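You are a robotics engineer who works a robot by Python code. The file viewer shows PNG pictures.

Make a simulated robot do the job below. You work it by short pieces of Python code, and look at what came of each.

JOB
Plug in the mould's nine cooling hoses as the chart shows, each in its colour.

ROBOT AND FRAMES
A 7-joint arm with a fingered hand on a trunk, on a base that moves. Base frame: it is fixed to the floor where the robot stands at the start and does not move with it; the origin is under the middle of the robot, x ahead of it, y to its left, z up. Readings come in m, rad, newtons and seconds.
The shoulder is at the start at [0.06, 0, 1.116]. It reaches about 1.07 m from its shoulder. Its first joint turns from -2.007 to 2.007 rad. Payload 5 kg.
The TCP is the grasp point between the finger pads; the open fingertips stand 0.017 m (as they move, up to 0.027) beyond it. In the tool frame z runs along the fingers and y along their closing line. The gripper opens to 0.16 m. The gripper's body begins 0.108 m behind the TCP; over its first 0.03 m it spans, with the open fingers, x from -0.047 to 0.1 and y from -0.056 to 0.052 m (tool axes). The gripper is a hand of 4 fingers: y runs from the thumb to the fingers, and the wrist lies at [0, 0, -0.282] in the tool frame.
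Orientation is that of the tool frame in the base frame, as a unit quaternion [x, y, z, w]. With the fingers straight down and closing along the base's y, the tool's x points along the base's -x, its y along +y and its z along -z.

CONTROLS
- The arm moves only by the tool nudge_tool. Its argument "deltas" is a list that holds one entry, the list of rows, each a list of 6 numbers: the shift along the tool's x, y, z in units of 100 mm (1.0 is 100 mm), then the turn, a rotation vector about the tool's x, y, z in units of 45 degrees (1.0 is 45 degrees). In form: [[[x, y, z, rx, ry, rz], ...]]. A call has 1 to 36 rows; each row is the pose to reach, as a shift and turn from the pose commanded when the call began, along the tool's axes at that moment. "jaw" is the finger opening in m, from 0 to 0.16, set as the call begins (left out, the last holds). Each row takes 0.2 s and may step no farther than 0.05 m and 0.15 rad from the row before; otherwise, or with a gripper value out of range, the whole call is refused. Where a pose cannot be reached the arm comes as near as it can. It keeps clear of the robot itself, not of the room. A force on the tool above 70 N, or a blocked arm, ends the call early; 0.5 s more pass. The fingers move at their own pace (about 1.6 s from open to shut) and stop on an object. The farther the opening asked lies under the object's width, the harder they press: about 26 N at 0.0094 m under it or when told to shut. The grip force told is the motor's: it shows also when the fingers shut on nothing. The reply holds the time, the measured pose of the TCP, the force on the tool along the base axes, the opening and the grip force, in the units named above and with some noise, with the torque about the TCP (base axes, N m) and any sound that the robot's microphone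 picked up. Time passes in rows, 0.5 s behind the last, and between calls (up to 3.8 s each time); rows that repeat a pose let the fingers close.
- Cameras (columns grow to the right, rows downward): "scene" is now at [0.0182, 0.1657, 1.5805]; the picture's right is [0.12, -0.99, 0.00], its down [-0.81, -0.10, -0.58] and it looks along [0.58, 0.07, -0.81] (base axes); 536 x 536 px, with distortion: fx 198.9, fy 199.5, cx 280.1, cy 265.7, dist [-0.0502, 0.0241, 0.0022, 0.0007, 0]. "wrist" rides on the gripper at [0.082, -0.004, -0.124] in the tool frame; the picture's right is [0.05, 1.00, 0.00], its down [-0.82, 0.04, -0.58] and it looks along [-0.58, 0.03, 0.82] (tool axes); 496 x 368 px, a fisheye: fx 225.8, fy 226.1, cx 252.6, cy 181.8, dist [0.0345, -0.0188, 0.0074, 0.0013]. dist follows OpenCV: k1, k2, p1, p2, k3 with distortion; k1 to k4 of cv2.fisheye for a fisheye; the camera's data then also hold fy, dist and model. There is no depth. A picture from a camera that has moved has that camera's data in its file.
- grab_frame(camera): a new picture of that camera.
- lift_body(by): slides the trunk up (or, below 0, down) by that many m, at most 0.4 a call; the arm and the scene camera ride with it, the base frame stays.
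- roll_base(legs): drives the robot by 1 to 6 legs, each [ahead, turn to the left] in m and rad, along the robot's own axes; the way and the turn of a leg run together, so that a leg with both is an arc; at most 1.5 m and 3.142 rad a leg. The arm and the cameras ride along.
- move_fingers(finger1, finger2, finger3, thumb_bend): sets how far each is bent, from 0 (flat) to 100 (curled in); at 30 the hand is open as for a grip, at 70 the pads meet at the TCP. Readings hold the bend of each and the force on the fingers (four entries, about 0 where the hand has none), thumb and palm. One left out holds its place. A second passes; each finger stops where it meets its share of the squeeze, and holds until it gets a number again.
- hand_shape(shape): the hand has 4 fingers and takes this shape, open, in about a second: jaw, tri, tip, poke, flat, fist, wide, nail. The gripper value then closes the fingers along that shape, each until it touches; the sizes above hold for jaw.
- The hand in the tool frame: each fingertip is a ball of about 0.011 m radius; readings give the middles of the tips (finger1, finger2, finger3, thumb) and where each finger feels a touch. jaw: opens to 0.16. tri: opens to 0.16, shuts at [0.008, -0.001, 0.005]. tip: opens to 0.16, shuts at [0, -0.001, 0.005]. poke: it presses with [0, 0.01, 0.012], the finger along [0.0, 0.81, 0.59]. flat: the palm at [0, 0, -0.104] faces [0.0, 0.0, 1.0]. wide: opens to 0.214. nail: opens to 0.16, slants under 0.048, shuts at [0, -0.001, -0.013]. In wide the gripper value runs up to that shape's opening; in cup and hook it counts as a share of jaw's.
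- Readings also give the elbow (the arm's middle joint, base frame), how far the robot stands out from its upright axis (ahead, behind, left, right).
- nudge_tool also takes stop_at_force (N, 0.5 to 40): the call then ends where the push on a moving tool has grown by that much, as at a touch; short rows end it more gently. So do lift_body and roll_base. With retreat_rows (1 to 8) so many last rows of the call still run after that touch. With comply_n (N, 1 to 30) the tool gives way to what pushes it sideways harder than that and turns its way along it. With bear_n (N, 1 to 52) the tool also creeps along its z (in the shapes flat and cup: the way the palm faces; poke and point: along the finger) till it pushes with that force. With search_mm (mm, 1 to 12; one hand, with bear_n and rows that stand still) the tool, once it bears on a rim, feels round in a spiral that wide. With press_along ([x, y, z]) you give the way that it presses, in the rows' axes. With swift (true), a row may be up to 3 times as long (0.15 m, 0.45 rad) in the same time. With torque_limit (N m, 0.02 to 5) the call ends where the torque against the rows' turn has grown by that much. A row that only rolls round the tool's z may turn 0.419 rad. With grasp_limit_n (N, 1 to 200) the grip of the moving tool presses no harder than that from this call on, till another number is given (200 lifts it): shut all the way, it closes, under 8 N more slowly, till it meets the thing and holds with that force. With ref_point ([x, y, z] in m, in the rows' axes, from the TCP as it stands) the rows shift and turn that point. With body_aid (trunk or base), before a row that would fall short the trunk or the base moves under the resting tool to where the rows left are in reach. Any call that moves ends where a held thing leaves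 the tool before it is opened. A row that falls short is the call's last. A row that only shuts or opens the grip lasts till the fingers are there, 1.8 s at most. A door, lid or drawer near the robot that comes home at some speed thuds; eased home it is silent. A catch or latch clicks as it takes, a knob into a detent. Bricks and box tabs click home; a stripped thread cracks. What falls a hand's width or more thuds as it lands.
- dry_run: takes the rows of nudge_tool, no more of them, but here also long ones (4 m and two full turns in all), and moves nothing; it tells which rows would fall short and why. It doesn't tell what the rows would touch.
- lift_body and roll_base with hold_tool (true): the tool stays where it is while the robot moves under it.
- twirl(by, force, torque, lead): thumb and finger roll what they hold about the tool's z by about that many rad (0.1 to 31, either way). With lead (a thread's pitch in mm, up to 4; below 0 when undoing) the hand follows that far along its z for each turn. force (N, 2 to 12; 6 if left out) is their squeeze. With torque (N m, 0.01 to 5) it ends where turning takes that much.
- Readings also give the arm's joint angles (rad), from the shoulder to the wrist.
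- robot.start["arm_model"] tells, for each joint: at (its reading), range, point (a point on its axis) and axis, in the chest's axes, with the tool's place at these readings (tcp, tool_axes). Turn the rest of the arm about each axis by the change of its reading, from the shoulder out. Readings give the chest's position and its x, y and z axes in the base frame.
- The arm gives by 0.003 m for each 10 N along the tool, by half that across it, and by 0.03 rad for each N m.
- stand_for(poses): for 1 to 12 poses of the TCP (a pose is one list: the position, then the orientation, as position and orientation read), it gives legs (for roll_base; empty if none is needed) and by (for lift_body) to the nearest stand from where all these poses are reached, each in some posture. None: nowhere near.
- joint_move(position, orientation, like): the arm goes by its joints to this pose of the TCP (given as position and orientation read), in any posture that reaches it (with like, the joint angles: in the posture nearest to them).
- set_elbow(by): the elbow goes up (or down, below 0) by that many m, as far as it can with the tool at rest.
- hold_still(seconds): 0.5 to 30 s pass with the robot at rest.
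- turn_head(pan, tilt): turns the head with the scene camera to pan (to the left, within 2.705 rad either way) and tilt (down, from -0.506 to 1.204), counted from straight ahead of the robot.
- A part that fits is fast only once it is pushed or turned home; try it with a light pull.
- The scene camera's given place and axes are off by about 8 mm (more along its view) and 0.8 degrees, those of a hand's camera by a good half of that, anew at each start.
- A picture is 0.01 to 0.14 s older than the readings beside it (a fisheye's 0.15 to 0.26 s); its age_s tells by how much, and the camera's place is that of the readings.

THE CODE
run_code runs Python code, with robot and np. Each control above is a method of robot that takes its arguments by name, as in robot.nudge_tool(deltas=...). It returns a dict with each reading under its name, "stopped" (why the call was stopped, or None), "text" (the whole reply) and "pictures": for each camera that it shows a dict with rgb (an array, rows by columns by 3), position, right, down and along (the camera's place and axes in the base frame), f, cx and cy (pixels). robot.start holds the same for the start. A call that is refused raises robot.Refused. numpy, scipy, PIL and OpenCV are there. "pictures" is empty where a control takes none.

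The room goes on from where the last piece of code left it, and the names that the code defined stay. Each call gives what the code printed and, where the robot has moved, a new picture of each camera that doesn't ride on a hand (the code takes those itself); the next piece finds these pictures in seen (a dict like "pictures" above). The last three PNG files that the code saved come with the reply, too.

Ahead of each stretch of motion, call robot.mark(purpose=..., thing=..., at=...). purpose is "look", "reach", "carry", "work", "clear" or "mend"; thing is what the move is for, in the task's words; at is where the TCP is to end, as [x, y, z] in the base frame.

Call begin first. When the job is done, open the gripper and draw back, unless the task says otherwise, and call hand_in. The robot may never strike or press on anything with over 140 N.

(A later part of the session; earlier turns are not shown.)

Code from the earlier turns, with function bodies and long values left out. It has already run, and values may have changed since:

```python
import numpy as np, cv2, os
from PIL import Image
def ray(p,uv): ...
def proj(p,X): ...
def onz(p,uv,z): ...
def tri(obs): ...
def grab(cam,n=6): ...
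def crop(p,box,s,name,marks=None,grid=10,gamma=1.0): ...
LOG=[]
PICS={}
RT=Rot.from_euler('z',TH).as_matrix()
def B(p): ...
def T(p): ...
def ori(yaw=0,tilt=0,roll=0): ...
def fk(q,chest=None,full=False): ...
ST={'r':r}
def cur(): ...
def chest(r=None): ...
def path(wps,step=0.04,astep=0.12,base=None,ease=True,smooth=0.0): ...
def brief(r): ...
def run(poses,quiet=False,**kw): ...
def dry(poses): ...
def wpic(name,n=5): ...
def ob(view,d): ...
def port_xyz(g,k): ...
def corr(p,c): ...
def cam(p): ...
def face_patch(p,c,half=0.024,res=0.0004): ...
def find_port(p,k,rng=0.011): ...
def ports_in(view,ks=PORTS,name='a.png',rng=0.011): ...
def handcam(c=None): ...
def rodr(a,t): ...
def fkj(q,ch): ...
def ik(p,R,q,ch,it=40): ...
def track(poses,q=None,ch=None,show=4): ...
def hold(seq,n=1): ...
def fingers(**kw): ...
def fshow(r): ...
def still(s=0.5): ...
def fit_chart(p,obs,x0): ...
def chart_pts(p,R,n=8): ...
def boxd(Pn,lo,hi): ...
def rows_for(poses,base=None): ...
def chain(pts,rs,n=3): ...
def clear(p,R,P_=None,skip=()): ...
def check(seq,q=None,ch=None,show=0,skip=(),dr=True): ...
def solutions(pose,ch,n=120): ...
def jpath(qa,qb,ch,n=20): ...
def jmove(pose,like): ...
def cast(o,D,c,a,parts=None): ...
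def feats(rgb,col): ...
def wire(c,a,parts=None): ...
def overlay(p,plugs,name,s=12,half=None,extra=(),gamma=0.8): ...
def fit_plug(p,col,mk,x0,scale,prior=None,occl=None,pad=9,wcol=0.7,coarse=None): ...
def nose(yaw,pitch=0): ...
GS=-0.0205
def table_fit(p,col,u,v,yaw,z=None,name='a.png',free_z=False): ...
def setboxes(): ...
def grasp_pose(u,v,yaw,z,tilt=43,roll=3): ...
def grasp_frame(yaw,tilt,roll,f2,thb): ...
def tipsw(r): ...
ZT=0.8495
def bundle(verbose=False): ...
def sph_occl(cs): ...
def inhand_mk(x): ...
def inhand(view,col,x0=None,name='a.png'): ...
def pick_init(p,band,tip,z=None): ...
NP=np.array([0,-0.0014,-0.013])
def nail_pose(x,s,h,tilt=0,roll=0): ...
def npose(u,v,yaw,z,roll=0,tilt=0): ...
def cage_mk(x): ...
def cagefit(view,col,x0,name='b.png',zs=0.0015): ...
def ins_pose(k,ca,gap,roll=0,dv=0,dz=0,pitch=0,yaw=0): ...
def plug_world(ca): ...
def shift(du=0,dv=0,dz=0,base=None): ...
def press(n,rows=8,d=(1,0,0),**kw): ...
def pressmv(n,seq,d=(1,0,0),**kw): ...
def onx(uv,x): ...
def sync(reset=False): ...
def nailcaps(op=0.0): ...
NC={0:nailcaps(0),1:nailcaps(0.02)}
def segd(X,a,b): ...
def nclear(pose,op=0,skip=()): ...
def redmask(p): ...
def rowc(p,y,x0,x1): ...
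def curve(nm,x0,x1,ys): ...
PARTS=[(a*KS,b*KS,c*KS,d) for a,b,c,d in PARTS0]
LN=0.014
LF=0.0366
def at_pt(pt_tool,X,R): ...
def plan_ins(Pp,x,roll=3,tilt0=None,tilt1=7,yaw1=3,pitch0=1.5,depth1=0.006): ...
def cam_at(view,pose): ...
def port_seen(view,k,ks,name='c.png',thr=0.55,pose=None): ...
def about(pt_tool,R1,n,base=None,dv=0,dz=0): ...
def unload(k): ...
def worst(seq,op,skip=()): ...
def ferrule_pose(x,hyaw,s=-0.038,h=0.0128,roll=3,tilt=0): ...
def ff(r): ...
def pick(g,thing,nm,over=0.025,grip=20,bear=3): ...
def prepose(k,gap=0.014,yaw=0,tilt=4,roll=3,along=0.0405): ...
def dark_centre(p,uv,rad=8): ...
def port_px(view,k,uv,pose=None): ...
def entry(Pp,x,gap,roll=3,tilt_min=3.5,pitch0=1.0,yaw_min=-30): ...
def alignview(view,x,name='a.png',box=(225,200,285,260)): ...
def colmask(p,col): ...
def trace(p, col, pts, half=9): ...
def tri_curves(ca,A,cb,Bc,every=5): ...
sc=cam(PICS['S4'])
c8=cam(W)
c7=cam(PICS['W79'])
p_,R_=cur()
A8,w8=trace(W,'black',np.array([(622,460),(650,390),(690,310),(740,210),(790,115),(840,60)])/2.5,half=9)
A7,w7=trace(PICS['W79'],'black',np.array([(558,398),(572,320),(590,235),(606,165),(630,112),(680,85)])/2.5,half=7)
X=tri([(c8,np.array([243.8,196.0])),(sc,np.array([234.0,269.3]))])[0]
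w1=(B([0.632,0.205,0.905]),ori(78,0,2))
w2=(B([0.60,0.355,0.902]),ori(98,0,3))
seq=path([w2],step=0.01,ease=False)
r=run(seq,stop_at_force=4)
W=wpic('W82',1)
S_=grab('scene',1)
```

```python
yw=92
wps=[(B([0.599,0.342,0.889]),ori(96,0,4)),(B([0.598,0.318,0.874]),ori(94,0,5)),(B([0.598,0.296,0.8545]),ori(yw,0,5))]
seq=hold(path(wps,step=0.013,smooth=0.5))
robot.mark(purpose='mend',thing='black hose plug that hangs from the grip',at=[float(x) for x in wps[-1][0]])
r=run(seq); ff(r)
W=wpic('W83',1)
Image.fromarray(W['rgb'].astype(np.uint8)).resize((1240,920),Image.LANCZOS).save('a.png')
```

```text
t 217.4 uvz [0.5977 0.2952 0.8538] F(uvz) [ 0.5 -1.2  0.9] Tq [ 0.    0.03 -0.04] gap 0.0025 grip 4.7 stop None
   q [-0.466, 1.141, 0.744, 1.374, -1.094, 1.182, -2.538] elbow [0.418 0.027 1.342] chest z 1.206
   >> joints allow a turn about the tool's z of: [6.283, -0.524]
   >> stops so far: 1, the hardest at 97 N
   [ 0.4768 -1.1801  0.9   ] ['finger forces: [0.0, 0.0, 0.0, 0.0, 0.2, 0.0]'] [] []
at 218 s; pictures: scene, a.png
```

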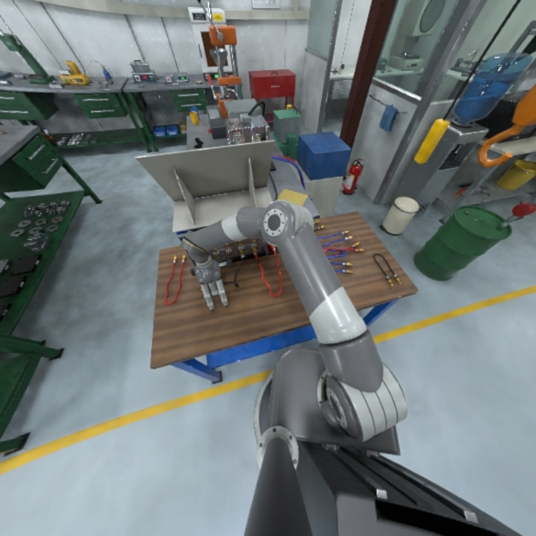

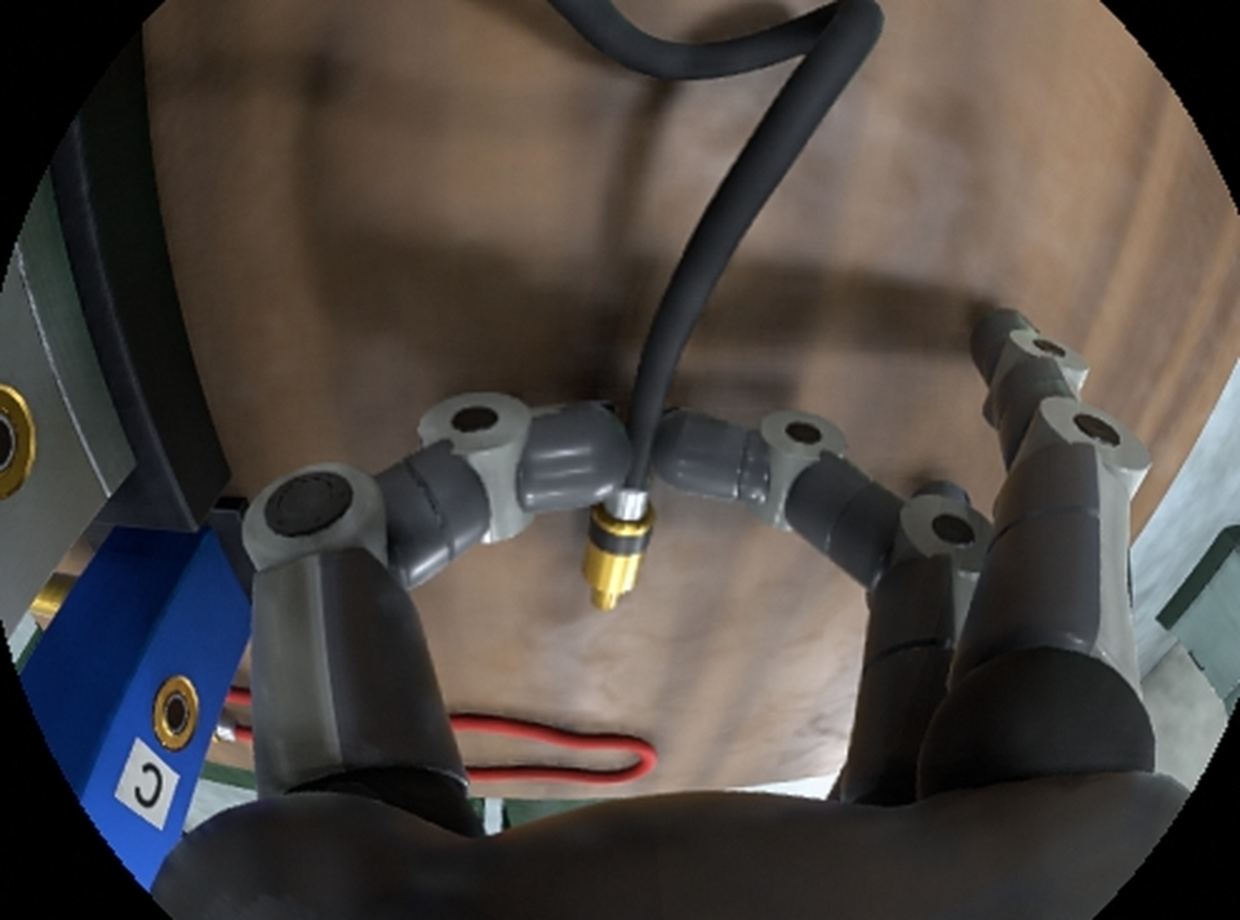

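```python
yw=86; d_=np.array([np.cos(np.radians(yw)),np.sin(np.radians(yw)),0])
g=(ST['cmd'][0]+RT@(d_*0.011)+np.array([0,0,-0.002]),ori(yw,0,4.5))
robot.mark(purpose='reach',thing='ferrule of the black hose plug',at=[float(x) for x in g[0]])
r=run([g],jaw=0.0065,quiet=True)
r=run(hold([g],2),jaw=0.0,grasp_limit_n=20); ff(r)
print(r['text'].split('bend')[1][:250])
W=wpic('W84',1); crop(W,(190,130,320,270),7,'a.png',gamma=0.7)
```

```text
t 219.8 uvz [0.5988 0.3071 0.8533] F(uvz) [ 0. -1.  1.] Tq [ 0.02 -0.01 -0.03] gap 0.0013 grip 20.2 stop None
   q [-0.49, 1.145, 0.731, 1.356, -1.08, 1.169, -2.423] elbow [0.416 0.037 1.338] chest z 1.206
   >> joints allow a turn about the tool's z of: [6.283, -0.524]
   >> stops so far: 1, the hardest at 97 N
   [-0.1927 -1.2218  0.1   ] ['finger forces: [0.0, 0.0, 0.0, 0.0, 0.1, 0.1]'] [] []
: [12.0, 74.0, 13.0, 85.0]
finger forces: [0.0, 0.0, 0.0, 0.0, 0.1, 0.1]
fingertips: [[0.03, 0.1133, -0.0064], [-0.0006, 0.0109, -0.0117], [-0.0301, 0.1114, -0.0048], [0.0004, -0.013, -0.0136]]
joint angles: [-0.49, 1.145, 0.731, 1.356, -1.08, 1.169,
at 220 s; pictures: scene, a.png
```

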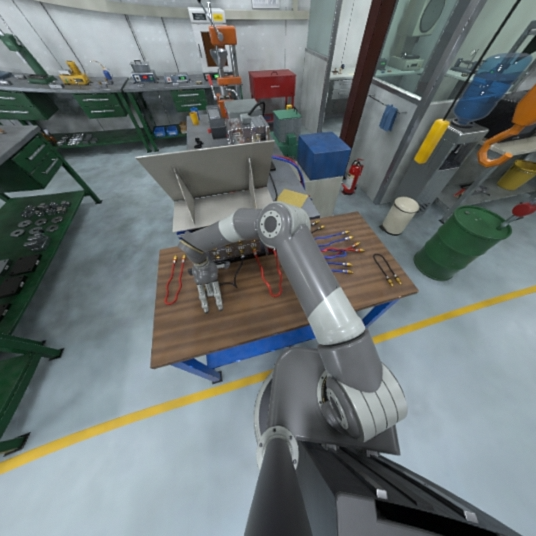

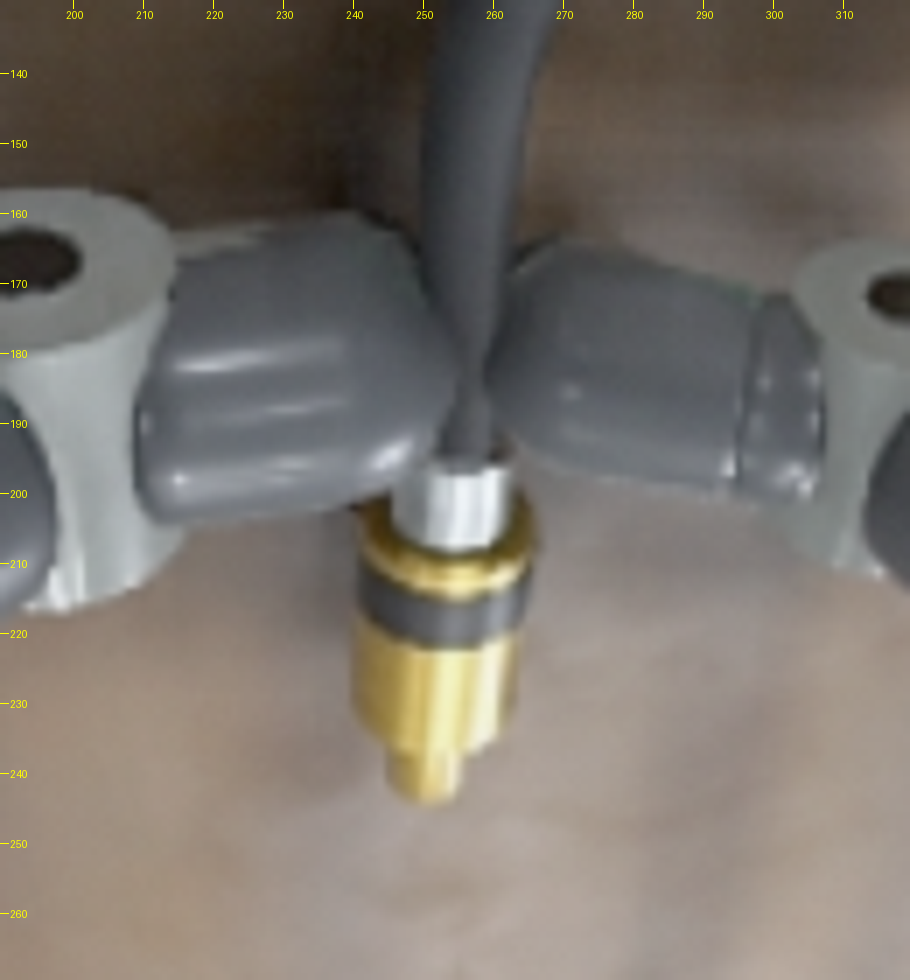

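```python
yw=85; d_=np.array([np.cos(np.radians(yw)),np.sin(np.radians(yw)),0])
g=(ST['cmd'][0]+RT@(d_*0.012)+np.array([0,0,-0.001]),ori(yw,0,4))
robot.mark(purpose='mend',thing='ferrule of the black hose plug',at=[float(x) for x in g[0]])
r=run([ST['cmd'],g],jaw=0.011,quiet=True); print(r['finger_gap'])
r=run(hold([g],2),jaw=0.0,grasp_limit_n=20); ff(r)
print(r['text'].split('bend')[1][:250])
W=wpic('W85',1); crop(W,(190,130,320,270),7,'a.png',gamma=0.7)
```

```text
0.0127
t 223.0 uvz [0.6    0.3185 0.852 ] F(uvz) [-0.2 -0.2  0.1] Tq [0.05 0.01 0.  ] gap 0.0001 grip 20.0 stop None
   q [-0.518, 1.154, 0.724, 1.332, -1.08, 1.173, -2.398] elbow [0.416 0.045 1.333] chest z 1.206
   >> joints allow a turn about the tool's z of: [6.283, -0.524]
   >> stops so far: 1, the hardest at 97 N
   [ 0.1424  0.5914 -0.1   ] ['finger forces: [0.0, 0.0, 0.0, 0.1, 0.0, 0.0]'] [] []
: [14.0, 76.0, 13.0, 86.0]
finger forces: [0.0, 0.0, 0.0, 0.1, 0.0, 0.0]
fingertips: [[0.0307, 0.1084, -0.0019], [0.0005, 0.0064, -0.0115], [-0.0295, 0.1118, -0.0049], [0.0001, -0.0113, -0.0152]]
joint angles: [-0.518, 1.154, 0.724, 1.332, -1.08, 1.1
at 223 s; pictures: scene, a.png
```

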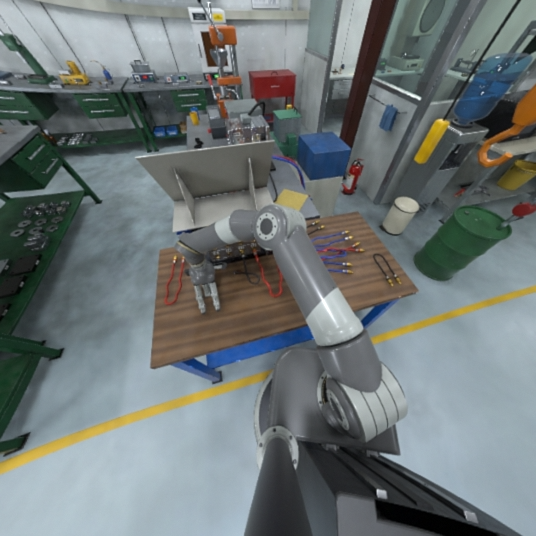

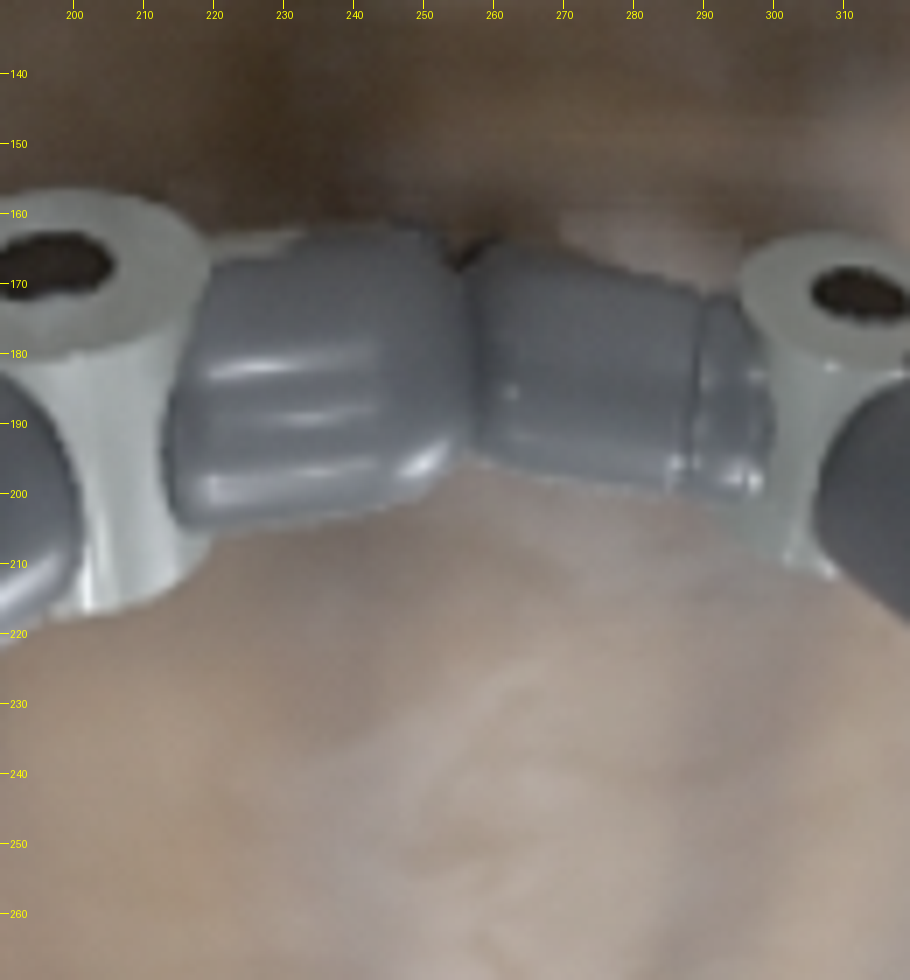

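```python
S_=grab('scene',6); PICS['S5']=S_
crop(S_,(205,235,285,305),13,'b.png',gamma=0.7)
print(LOG[-2][-300:]); print(LOG[-1][-200:])
```

```text
up): [-0.816, 0.174]
robot x, y, heading: [0.0014, 0.0005, -0.001]
stands out: [0.518, 0.302, 0.598, 0.345]
chest position: [0.0013, 0.0006, 1.206]
chest axes: [[1.0, 0.0001, -0.0002], [-0.0001, 1.0, -0.0001], [0.0002, 0.0001, 1.0]]
head pan, tilt: [0.117, 0.953]
stops so far: 1, the hardest at 97 N
 0.598, 0.345]
chest position: [0.0012, 0.0007, 1.206]
chest axes: [[1.0, 0.0, -0.0001], [0.0, 1.0, -0.0003], [0.0001, 0.0003, 1.0]]
head pan, tilt: [0.117, 0.953]
stops so far: 1, the hardest at 97 N
at 223 s; pictures: b.png
```

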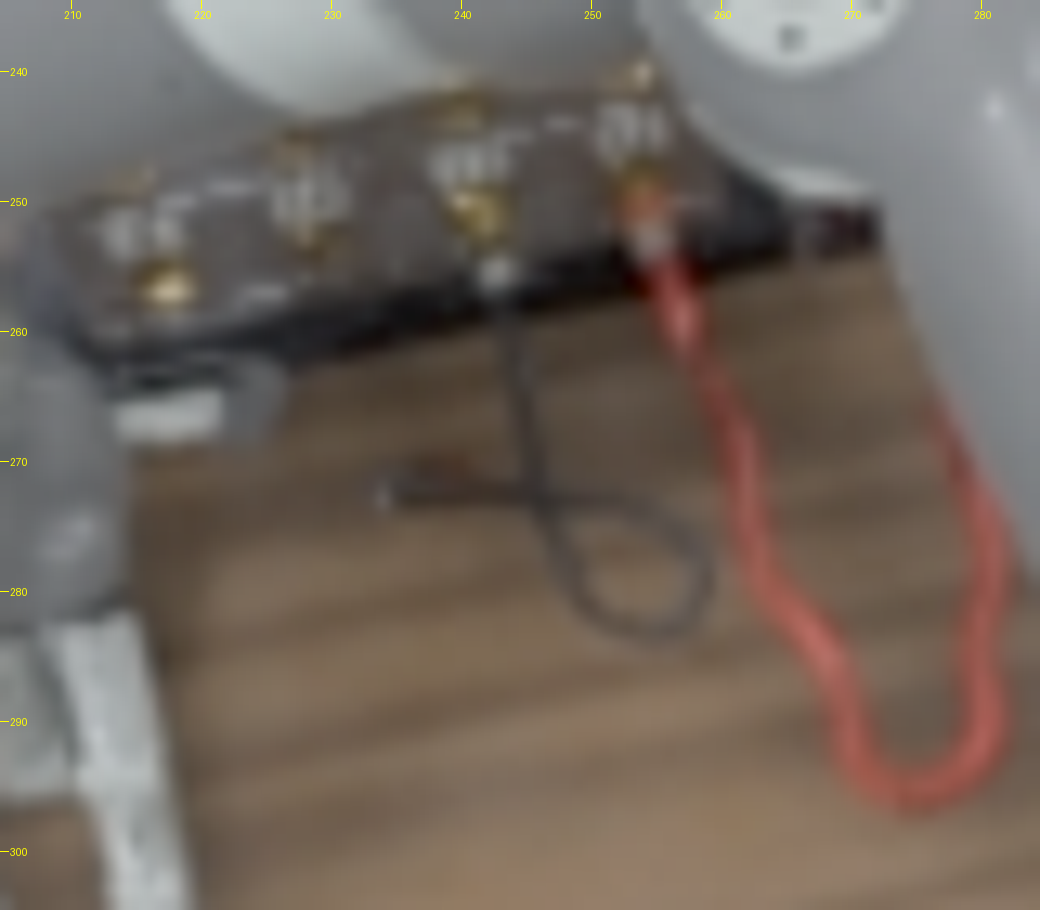

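```python
hv=(B([0.634,0.186,0.945]),ori(78,0,1))
seq=hold(path([shift(0,-0.01,0.03),(B([0.615,0.25,0.935]),ori(80,0,2)),hv],step=0.035,smooth=1.0))
print(worst(seq,1,skip=('table',))); check(seq)
robot.mark(purpose='mend',thing='free plug of the black hose',at=[float(x) for x in hv[0]])
r=run(seq,jaw=0.024); print(sync(True))
W=wpic('W86',3)
Image.fromarray(W['rgb'].astype(np.uint8)).resize((1240,920),Image.LANCZOS).save('a.png')
crop(W,(205,110,305,200),10,'b.png',gamma=0.6)
```

```text
('mould', (0.0187, 'th2'), 6)
rows 8 ik err 0.000 limit margin 0.55 max dq 0.05 min clear (-0.0043, 'table', 'th') row 0 end (0.0206, 'mould', 'th') q [-0.24  0.92  0.76  1.53 -1.02  1.17 -2.45] elbow [ 0.38 -0.05  1.42]
  dry: every row is in reach
t 224.9 uvz [0.6346 0.1852 0.9452] F(uvz) [-0.1  0.2 -0.2] Tq [0.02 0.01 0.03] gap 0.0236 grip 0.1 stop None
   q [-0.236, 0.932, 0.773, 1.522, -1.037, 1.175, -2.452] elbow [ 0.381 -0.05   1.414] chest z 1.2082
   >> joints allow a turn about the tool's z of: [6.283, -0.524]
   >> stops so far: 1, the hardest at 97 N
[ 0.0006 -0.0008  0.0002]
at 225 s; pictures: scene, a.png, b.png
```

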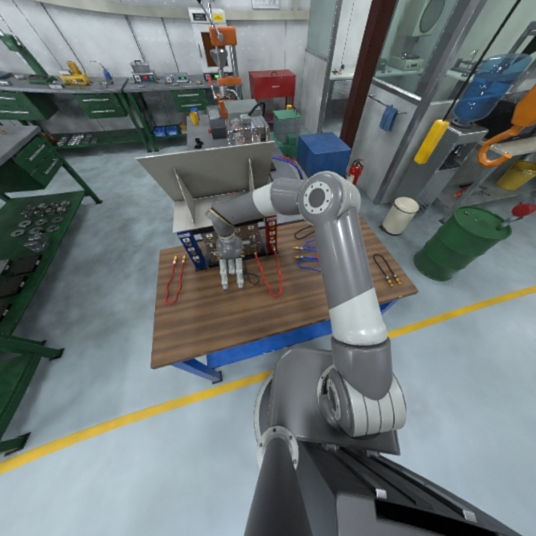

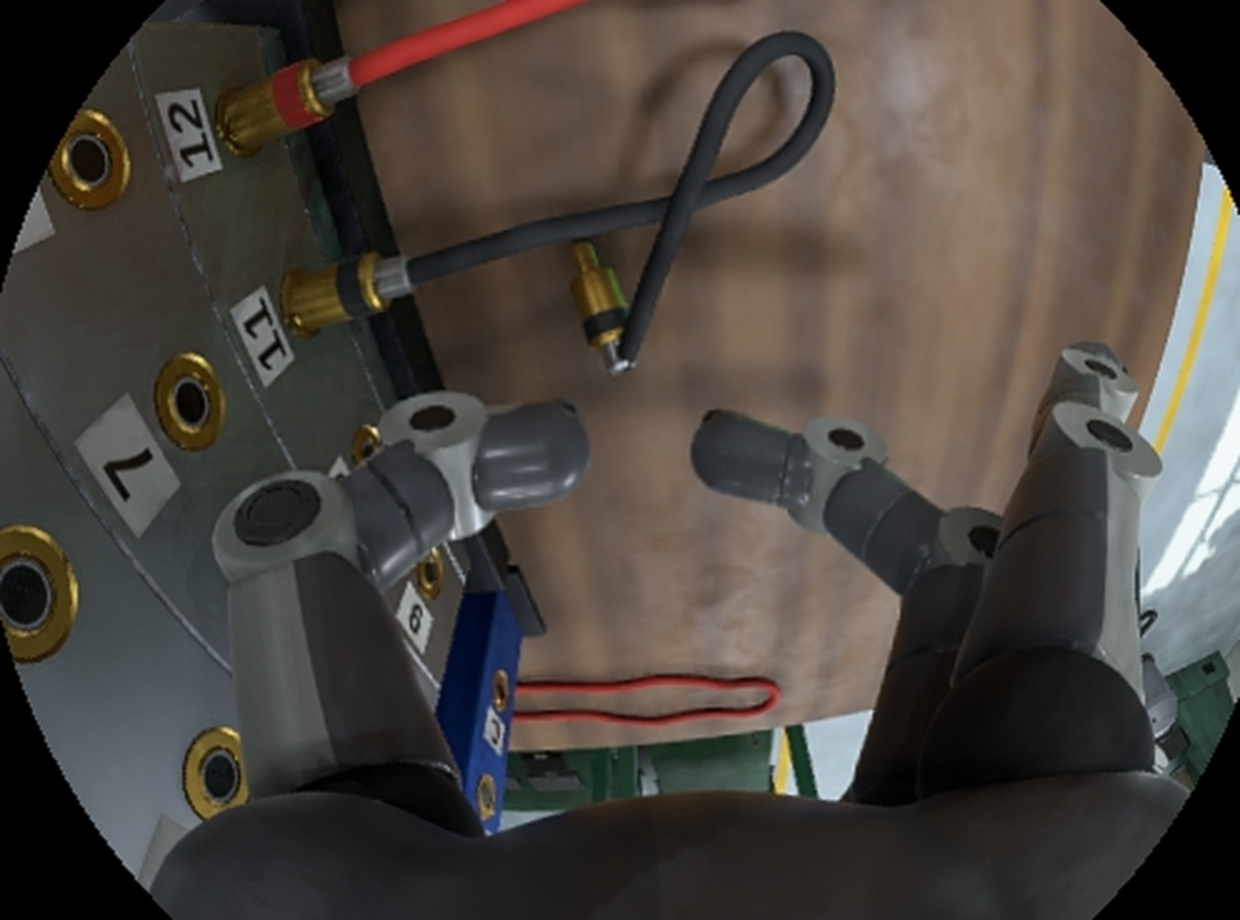

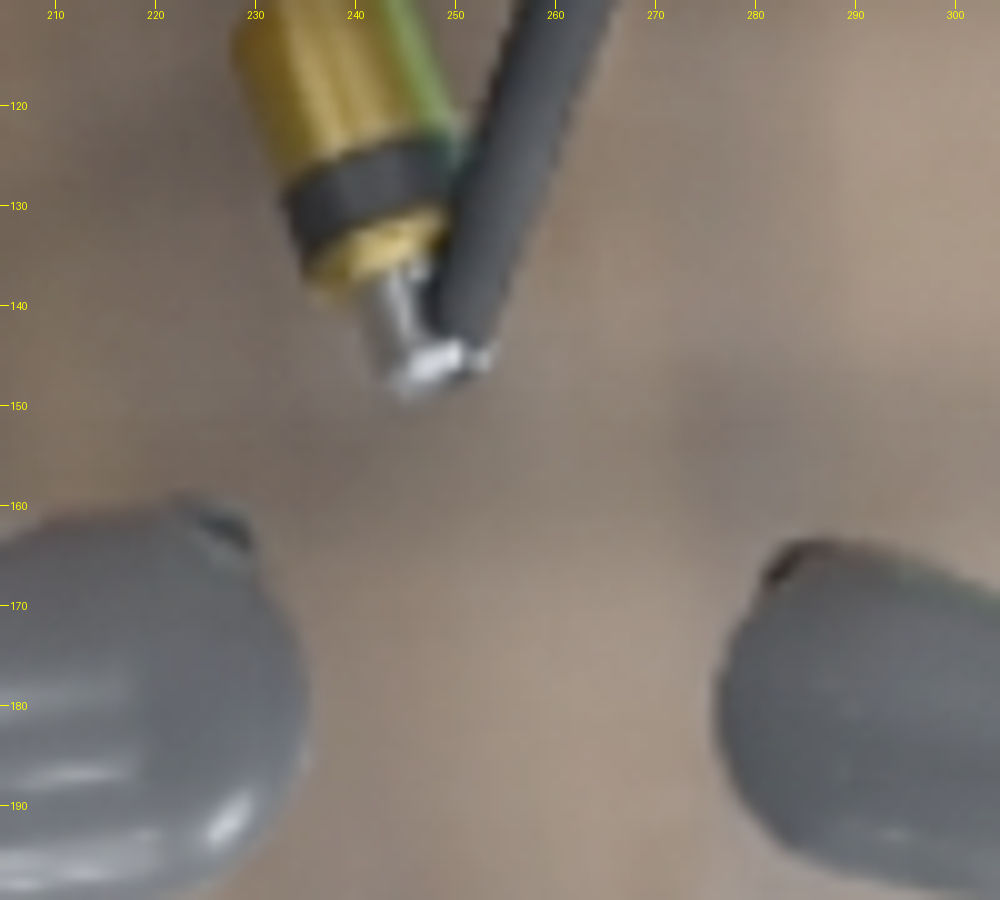

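```python
w=wpic('W87',6); s=grab('scene',8); PICS['S6']=s
crop(w,(0,0,496,368),2.4,'a.png',grid=20,gamma=0.75)
crop(w,(190,70,320,200),8,'b.png',grid=10,gamma=0.6)
crop(s,(190,220,310,320),9,'c.png',grid=10,gamma=0.7)
```

```text
at 225 s; pictures: a.png, b.png, c.png
```

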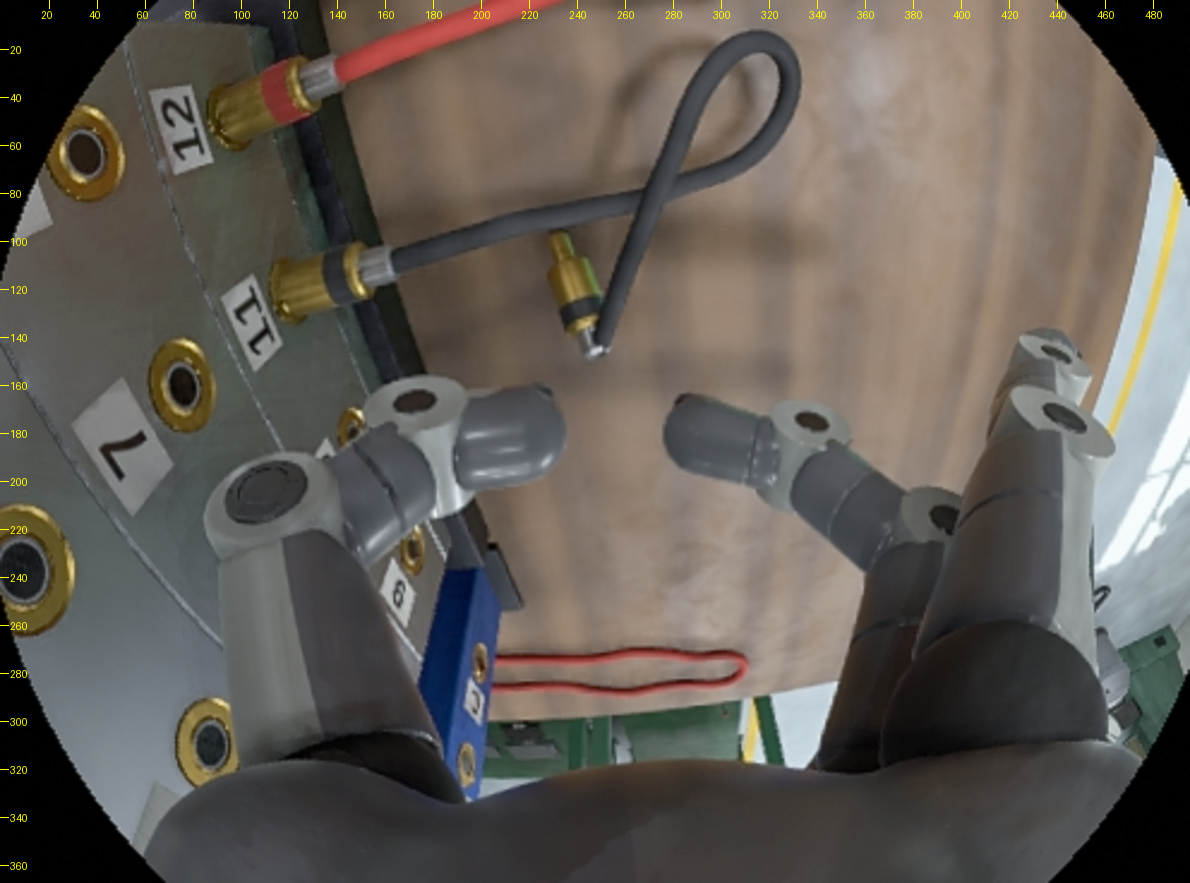

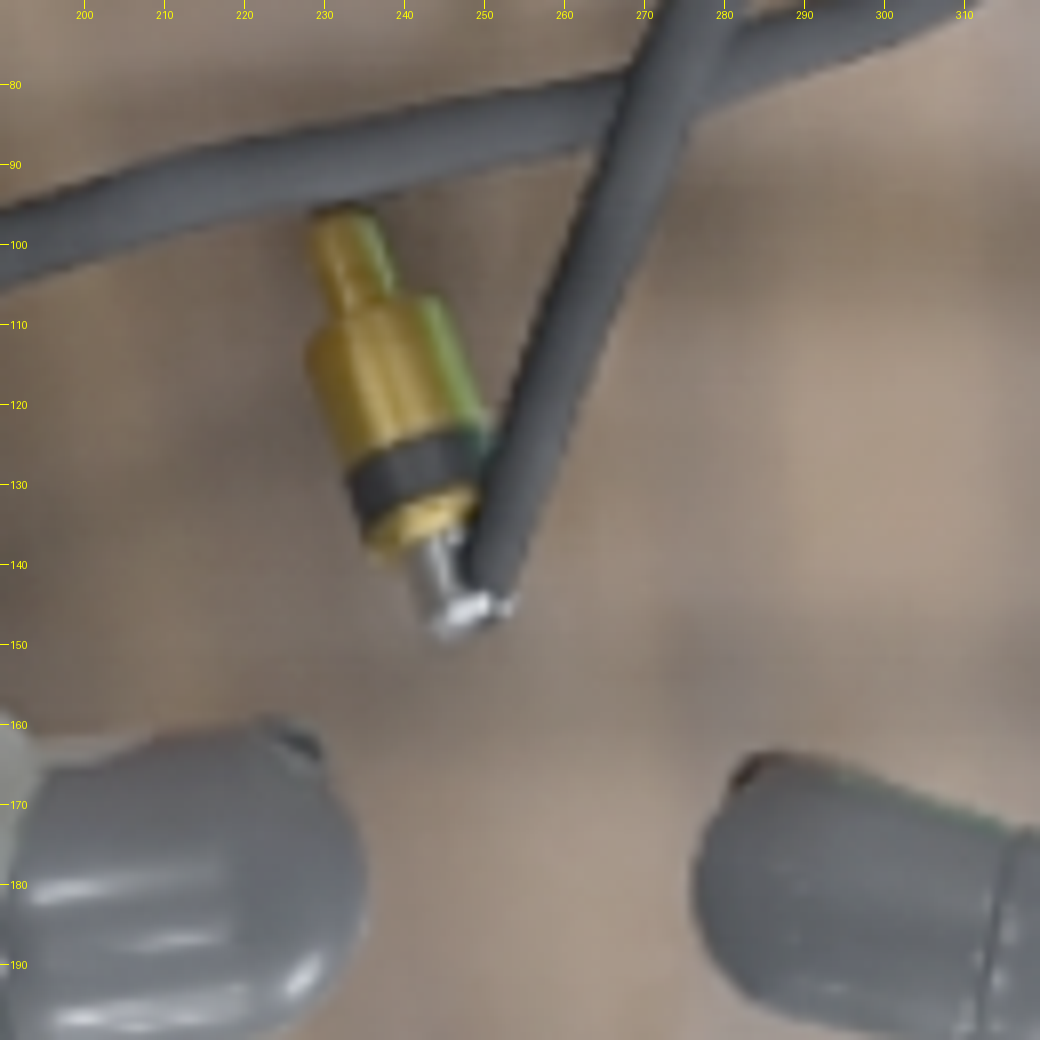

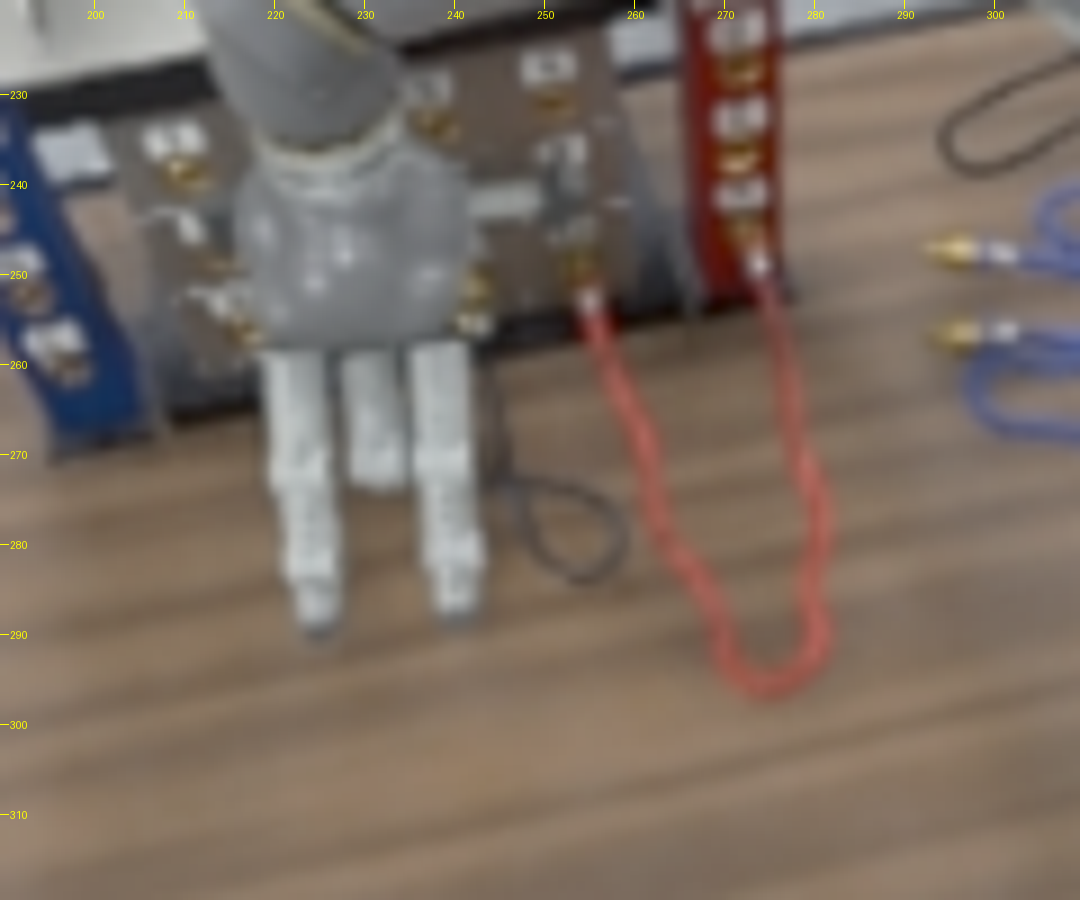

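```python
p=cam(PICS['W87'])
print(PARTS, GS, NP, list(NC.keys()))
def dirv(yaw,pit): 
    y,q=np.radians([yaw,pit]); return RT@np.array([np.cos(y)*np.cos(q),np.sin(y)*np.cos(q),np.sin(q)])
def mk5(x):  # kink position uvz, yaw, pitch(up +)
    a=dirv(x[3],x[4]); return B(x[:3])+LF*a,a
def tip_z(x):
    c,a=mk5(x); pit=np.radians(x[4])
    return min(T(c+LN*a)[2]-0.004*np.cos(pit),T(c)[2]-0.00865*np.cos(pit))
N=T(onz(p,(233,97),ZT+0.004)); print('nose',N)
for z in (0.865,0.875,0.885,0.895):
    K=T(onz(p,(248,145),z)); print(z,K,np.linalg.norm(K-N))
X,e=tri([(p,(248,145)),(cam(PICS['S5']),(234,272.5))]); print('tri',T(X),e)
K=T(onz(p,(248,145),0.88)); d=N-K
x0=[*K,np.degrees(np.arctan2(d[1],d[0])),np.degrees(np.arcsin(d[2]/np.linalg.norm(d)))]
x,f=fit_plug(p,'black',mk5,x0,[.002,.002,.003,4,4],prior=lambda x:((tip_z(x)-ZT)/0.001)**2,wcol=0.0)
print(x,f,tip_z(x)); overlay(p,[mk5(x)],'a.png')
Hs,ws=trace(p,'black',[(251,141),(258,118),(266,98),(275,76),(285,52),(298,27),(312,16)])
for q,w_ in list(zip(Hs,ws))[::4]:
    print(q.round(1),round(w_,1),T(p['position']+ray(p,q)*0.008*p['f']/w_).round(3))
crop(PICS['S5'],(200,230,290,300),12,'b.png',grid=10,gamma=0.7)
```

```text
[(0, 0.014, 0.0039, 1), (-0.02695, 0.0, 0.0086625, 1), (-0.0240625, -0.016362500000000002, 0.0090475, 2), (-0.036575, -0.02695, 0.00529375, 3), (-0.05005, -0.036575, 0.00385, 4)] -0.0205 [ 0.     -0.0014 -0.013 ] [0, 1]
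nose [0.6489 0.1576 0.8535]
0.865 [0.6426 0.2059 0.865 ] 0.050134357586890055
0.875 [0.6419 0.2011 0.875 ] 0.04907702114133977
0.885 [0.6411 0.1963 0.885 ] 0.05051615317436804
0.895 [0.6403 0.1914 0.895 ] 0.054253451438007846
tri [0.6421 0.2018 0.8743] [array([-0.1,  0.4]), array([0.1, 0. ])]
[  0.6416   0.2003   0.878  -78.6304 -29.666 ] 19.88090652507957 0.8495030005177745
[248.9 140.5] 9.1 [0.639 0.189 0.892]
[253.3 133.3] 6.1 [0.638 0.223 0.798]
[254.  125.1] 10.0 [0.632 0.171 0.902]
[258.1 118.1] 7.2 [0.629 0.191 0.833]
[260.9 110.6] 7.4 [0.624 0.181 0.837]
[263.9 103.2] 6.9 [0.619 0.179 0.817]
[267.1  95.8] 7.6 [0.616 0.165 0.84 ]
[267.6  87.4] 13.2 [0.619 0.136 0.937]
[273.  81.] 11.5 [0.614 0.136 0.917]
[278.4  74.5] 13.1 [0.612 0.129 0.935]
[279.1  66.2] 8.0 [0.601 0.136 0.847]
[282.3  58.9] 8.2 [0.597 0.128 0.853]
[285.1  51.3] 8.0 [0.593 0.122 0.847]
[288.1  43.8] 8.4 [0.591 0.114 0.86 ]
[291.9  36.6] 8.8 [0.589 0.108 0.869]
[296.2  30. ] 9.0 [0.586 0.103 0.874]
[301.1  23.9] 9.2 [0.582 0.098 0.88 ]
[307.7  19.6] 9.4 [0.578 0.095 0.884]
at 225 s; pictures: a.png, b.png
```

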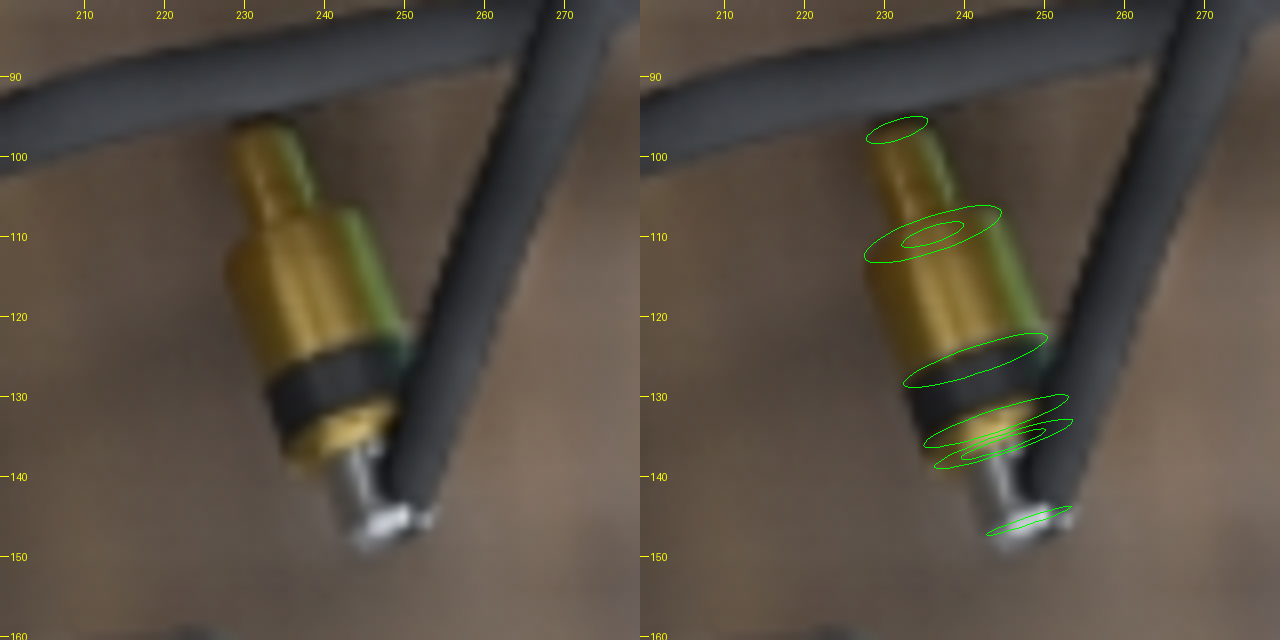

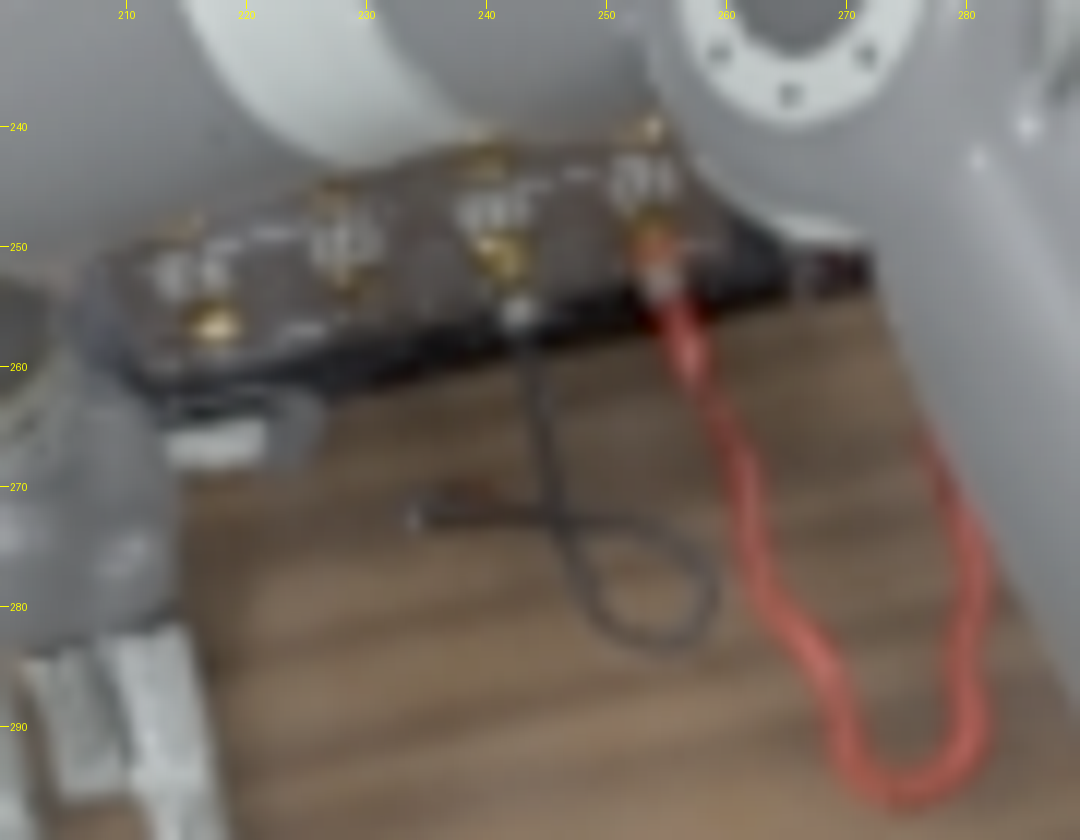

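```python
crop(PICS['S5'],(228,262,266,288),30,'b.png',grid=2,gamma=0.8)
sc=cam(PICS['S5']); im=PICS['S5']['rgb'].astype(float)
# darkest row (red channel) per column along the free leg
pts=[]
for xx in list(range(236,244))+list(range(249,255)):
    ys=np.arange(269,278); v=im[269:278,xx,0]; w_=np.clip(np.percentile(v,60)-v,0,None)**2
    pts.append((xx,(ys*w_).sum()/w_.sum()))
pts=np.array(pts); print(pts.round(2))
cf=np.polyfit(pts[:,0],pts[:,1],2); Bc=np.array([(xx,np.polyval(cf,xx)) for xx in np.arange(233,256,0.1)])
A=np.array([(251,141),(254.5,130),(258,119),(262,108),(266,98),(270.5,87),(275,76),(280,63),(285,52),(291,38)])
for a,X in tri_curves(p,A,sc,Bc,1): print(a,X)
```

```text
[[236.   271.99]
 [237.   271.66]
 [238.   271.68]
 [239.   271.88]
 [240.   271.9 ]
 [241.   272.02]
 [242.   272.24]
 [243.   272.38]
 [249.   272.95]
 [250.   272.89]
 [251.   272.82]
 [252.   272.86]
 [253.   273.27]
 [254.   272.99]]
[251. 141.] [0.6378 0.193  0.8846]
[254.5 130. ] [0.6329 0.1826 0.8854]
[258. 119.] [0.6283 0.1725 0.8864]
[262. 108.] [0.6236 0.163  0.8877]
[266.  98.] [0.6191 0.1545 0.8893]
[270.5  87. ] [0.6144 0.1454 0.891 ]
[275.  76.] [0.6099 0.1369 0.8926]
[280.  63.] [0.605  0.127  0.8942]
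[285.  52.] [0.6005 0.119  0.8962]
[291.  38.] [0.5951 0.1088 0.8982]
at 225 s; pictures: b.png
```

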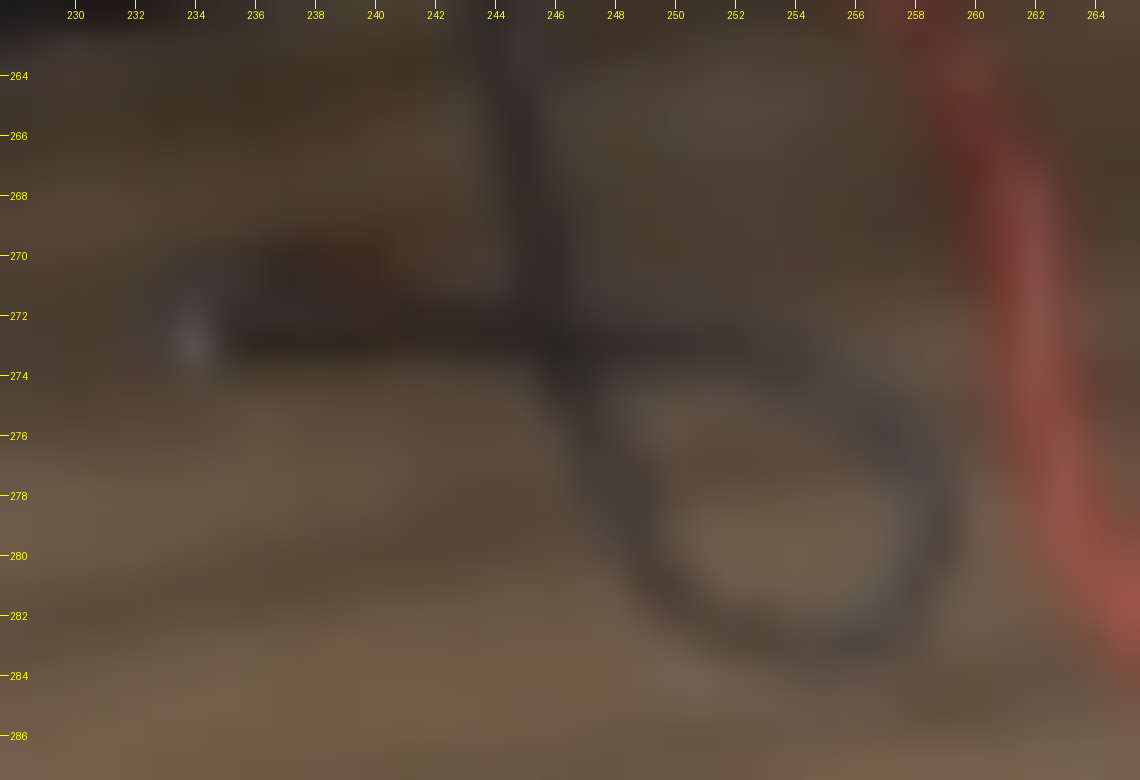

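```python
KINK=np.array([0.6415,0.201,0.877]); hd=RT.T@dirv(64,-13)
H=KINK-0.028*hd; HP=np.array([0,-0.0014,-0.009])
g=at_pt(HP,H,ori(66,-10,1))
print(T(g[0]),nclear(g,0))
seq=path([shift(0,0,0.025,base=g),g],step=0.025)
ok=check(seq); print(worst(seq,0))
robot.mark(purpose='mend',thing='black hose behind its folded plug',at=[float(x) for x in g[0]])
r=run(seq,jaw=0.018); ff(r)
W=wpic('W88',3)
pp=cam(W)
crop(W,(190,130,320,280),7,'a.png',grid=10,gamma=0.6,marks=[proj(pp,B(KINK)),proj(pp,B(H))])
```

```text
[0.6275 0.1757 0.8745] {'hose11': (-0.0018, 'th2'), 'plug11': (0.0007, 'th2'), 'table': (0.0116, 'f30'), 'foot': (0.0293, 'wrist0')}
rows 5 ik err 0.000 limit margin 0.59 max dq 0.07 min clear (0.0086, 'table', 'th') row 4 end (0.0086, 'table', 'th') q [-0.4   1.05  0.62  1.41 -1.1   1.27 -2.24] elbow [ 0.41 -0.    1.37]
  dry: every row is in reach
('hose11', (-0.0018, 'th2'), 4)
t 226.4 uvz [0.6269 0.1765 0.8749] F(uvz) [0.2 0.9 0.2] Tq [-0.03 -0.02  0.04] gap 0.0181 grip 0.0 stop None
   q [-0.405, 1.054, 0.613, 1.4, -1.094, 1.274, -2.241] elbow [ 0.407 -0.001  1.37 ] chest z 1.2082
   >> joints allow a turn about the tool's z of: [6.283, -0.698]
   >> stops so far: 1, the hardest at 97 N
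   [0.1676 0.9066 0.2   ] ['finger forces: [0.1, 0.0, 0.0, 0.0, 0.2, 0.1]'] [] []
at 227 s; pictures: scene, a.png
```

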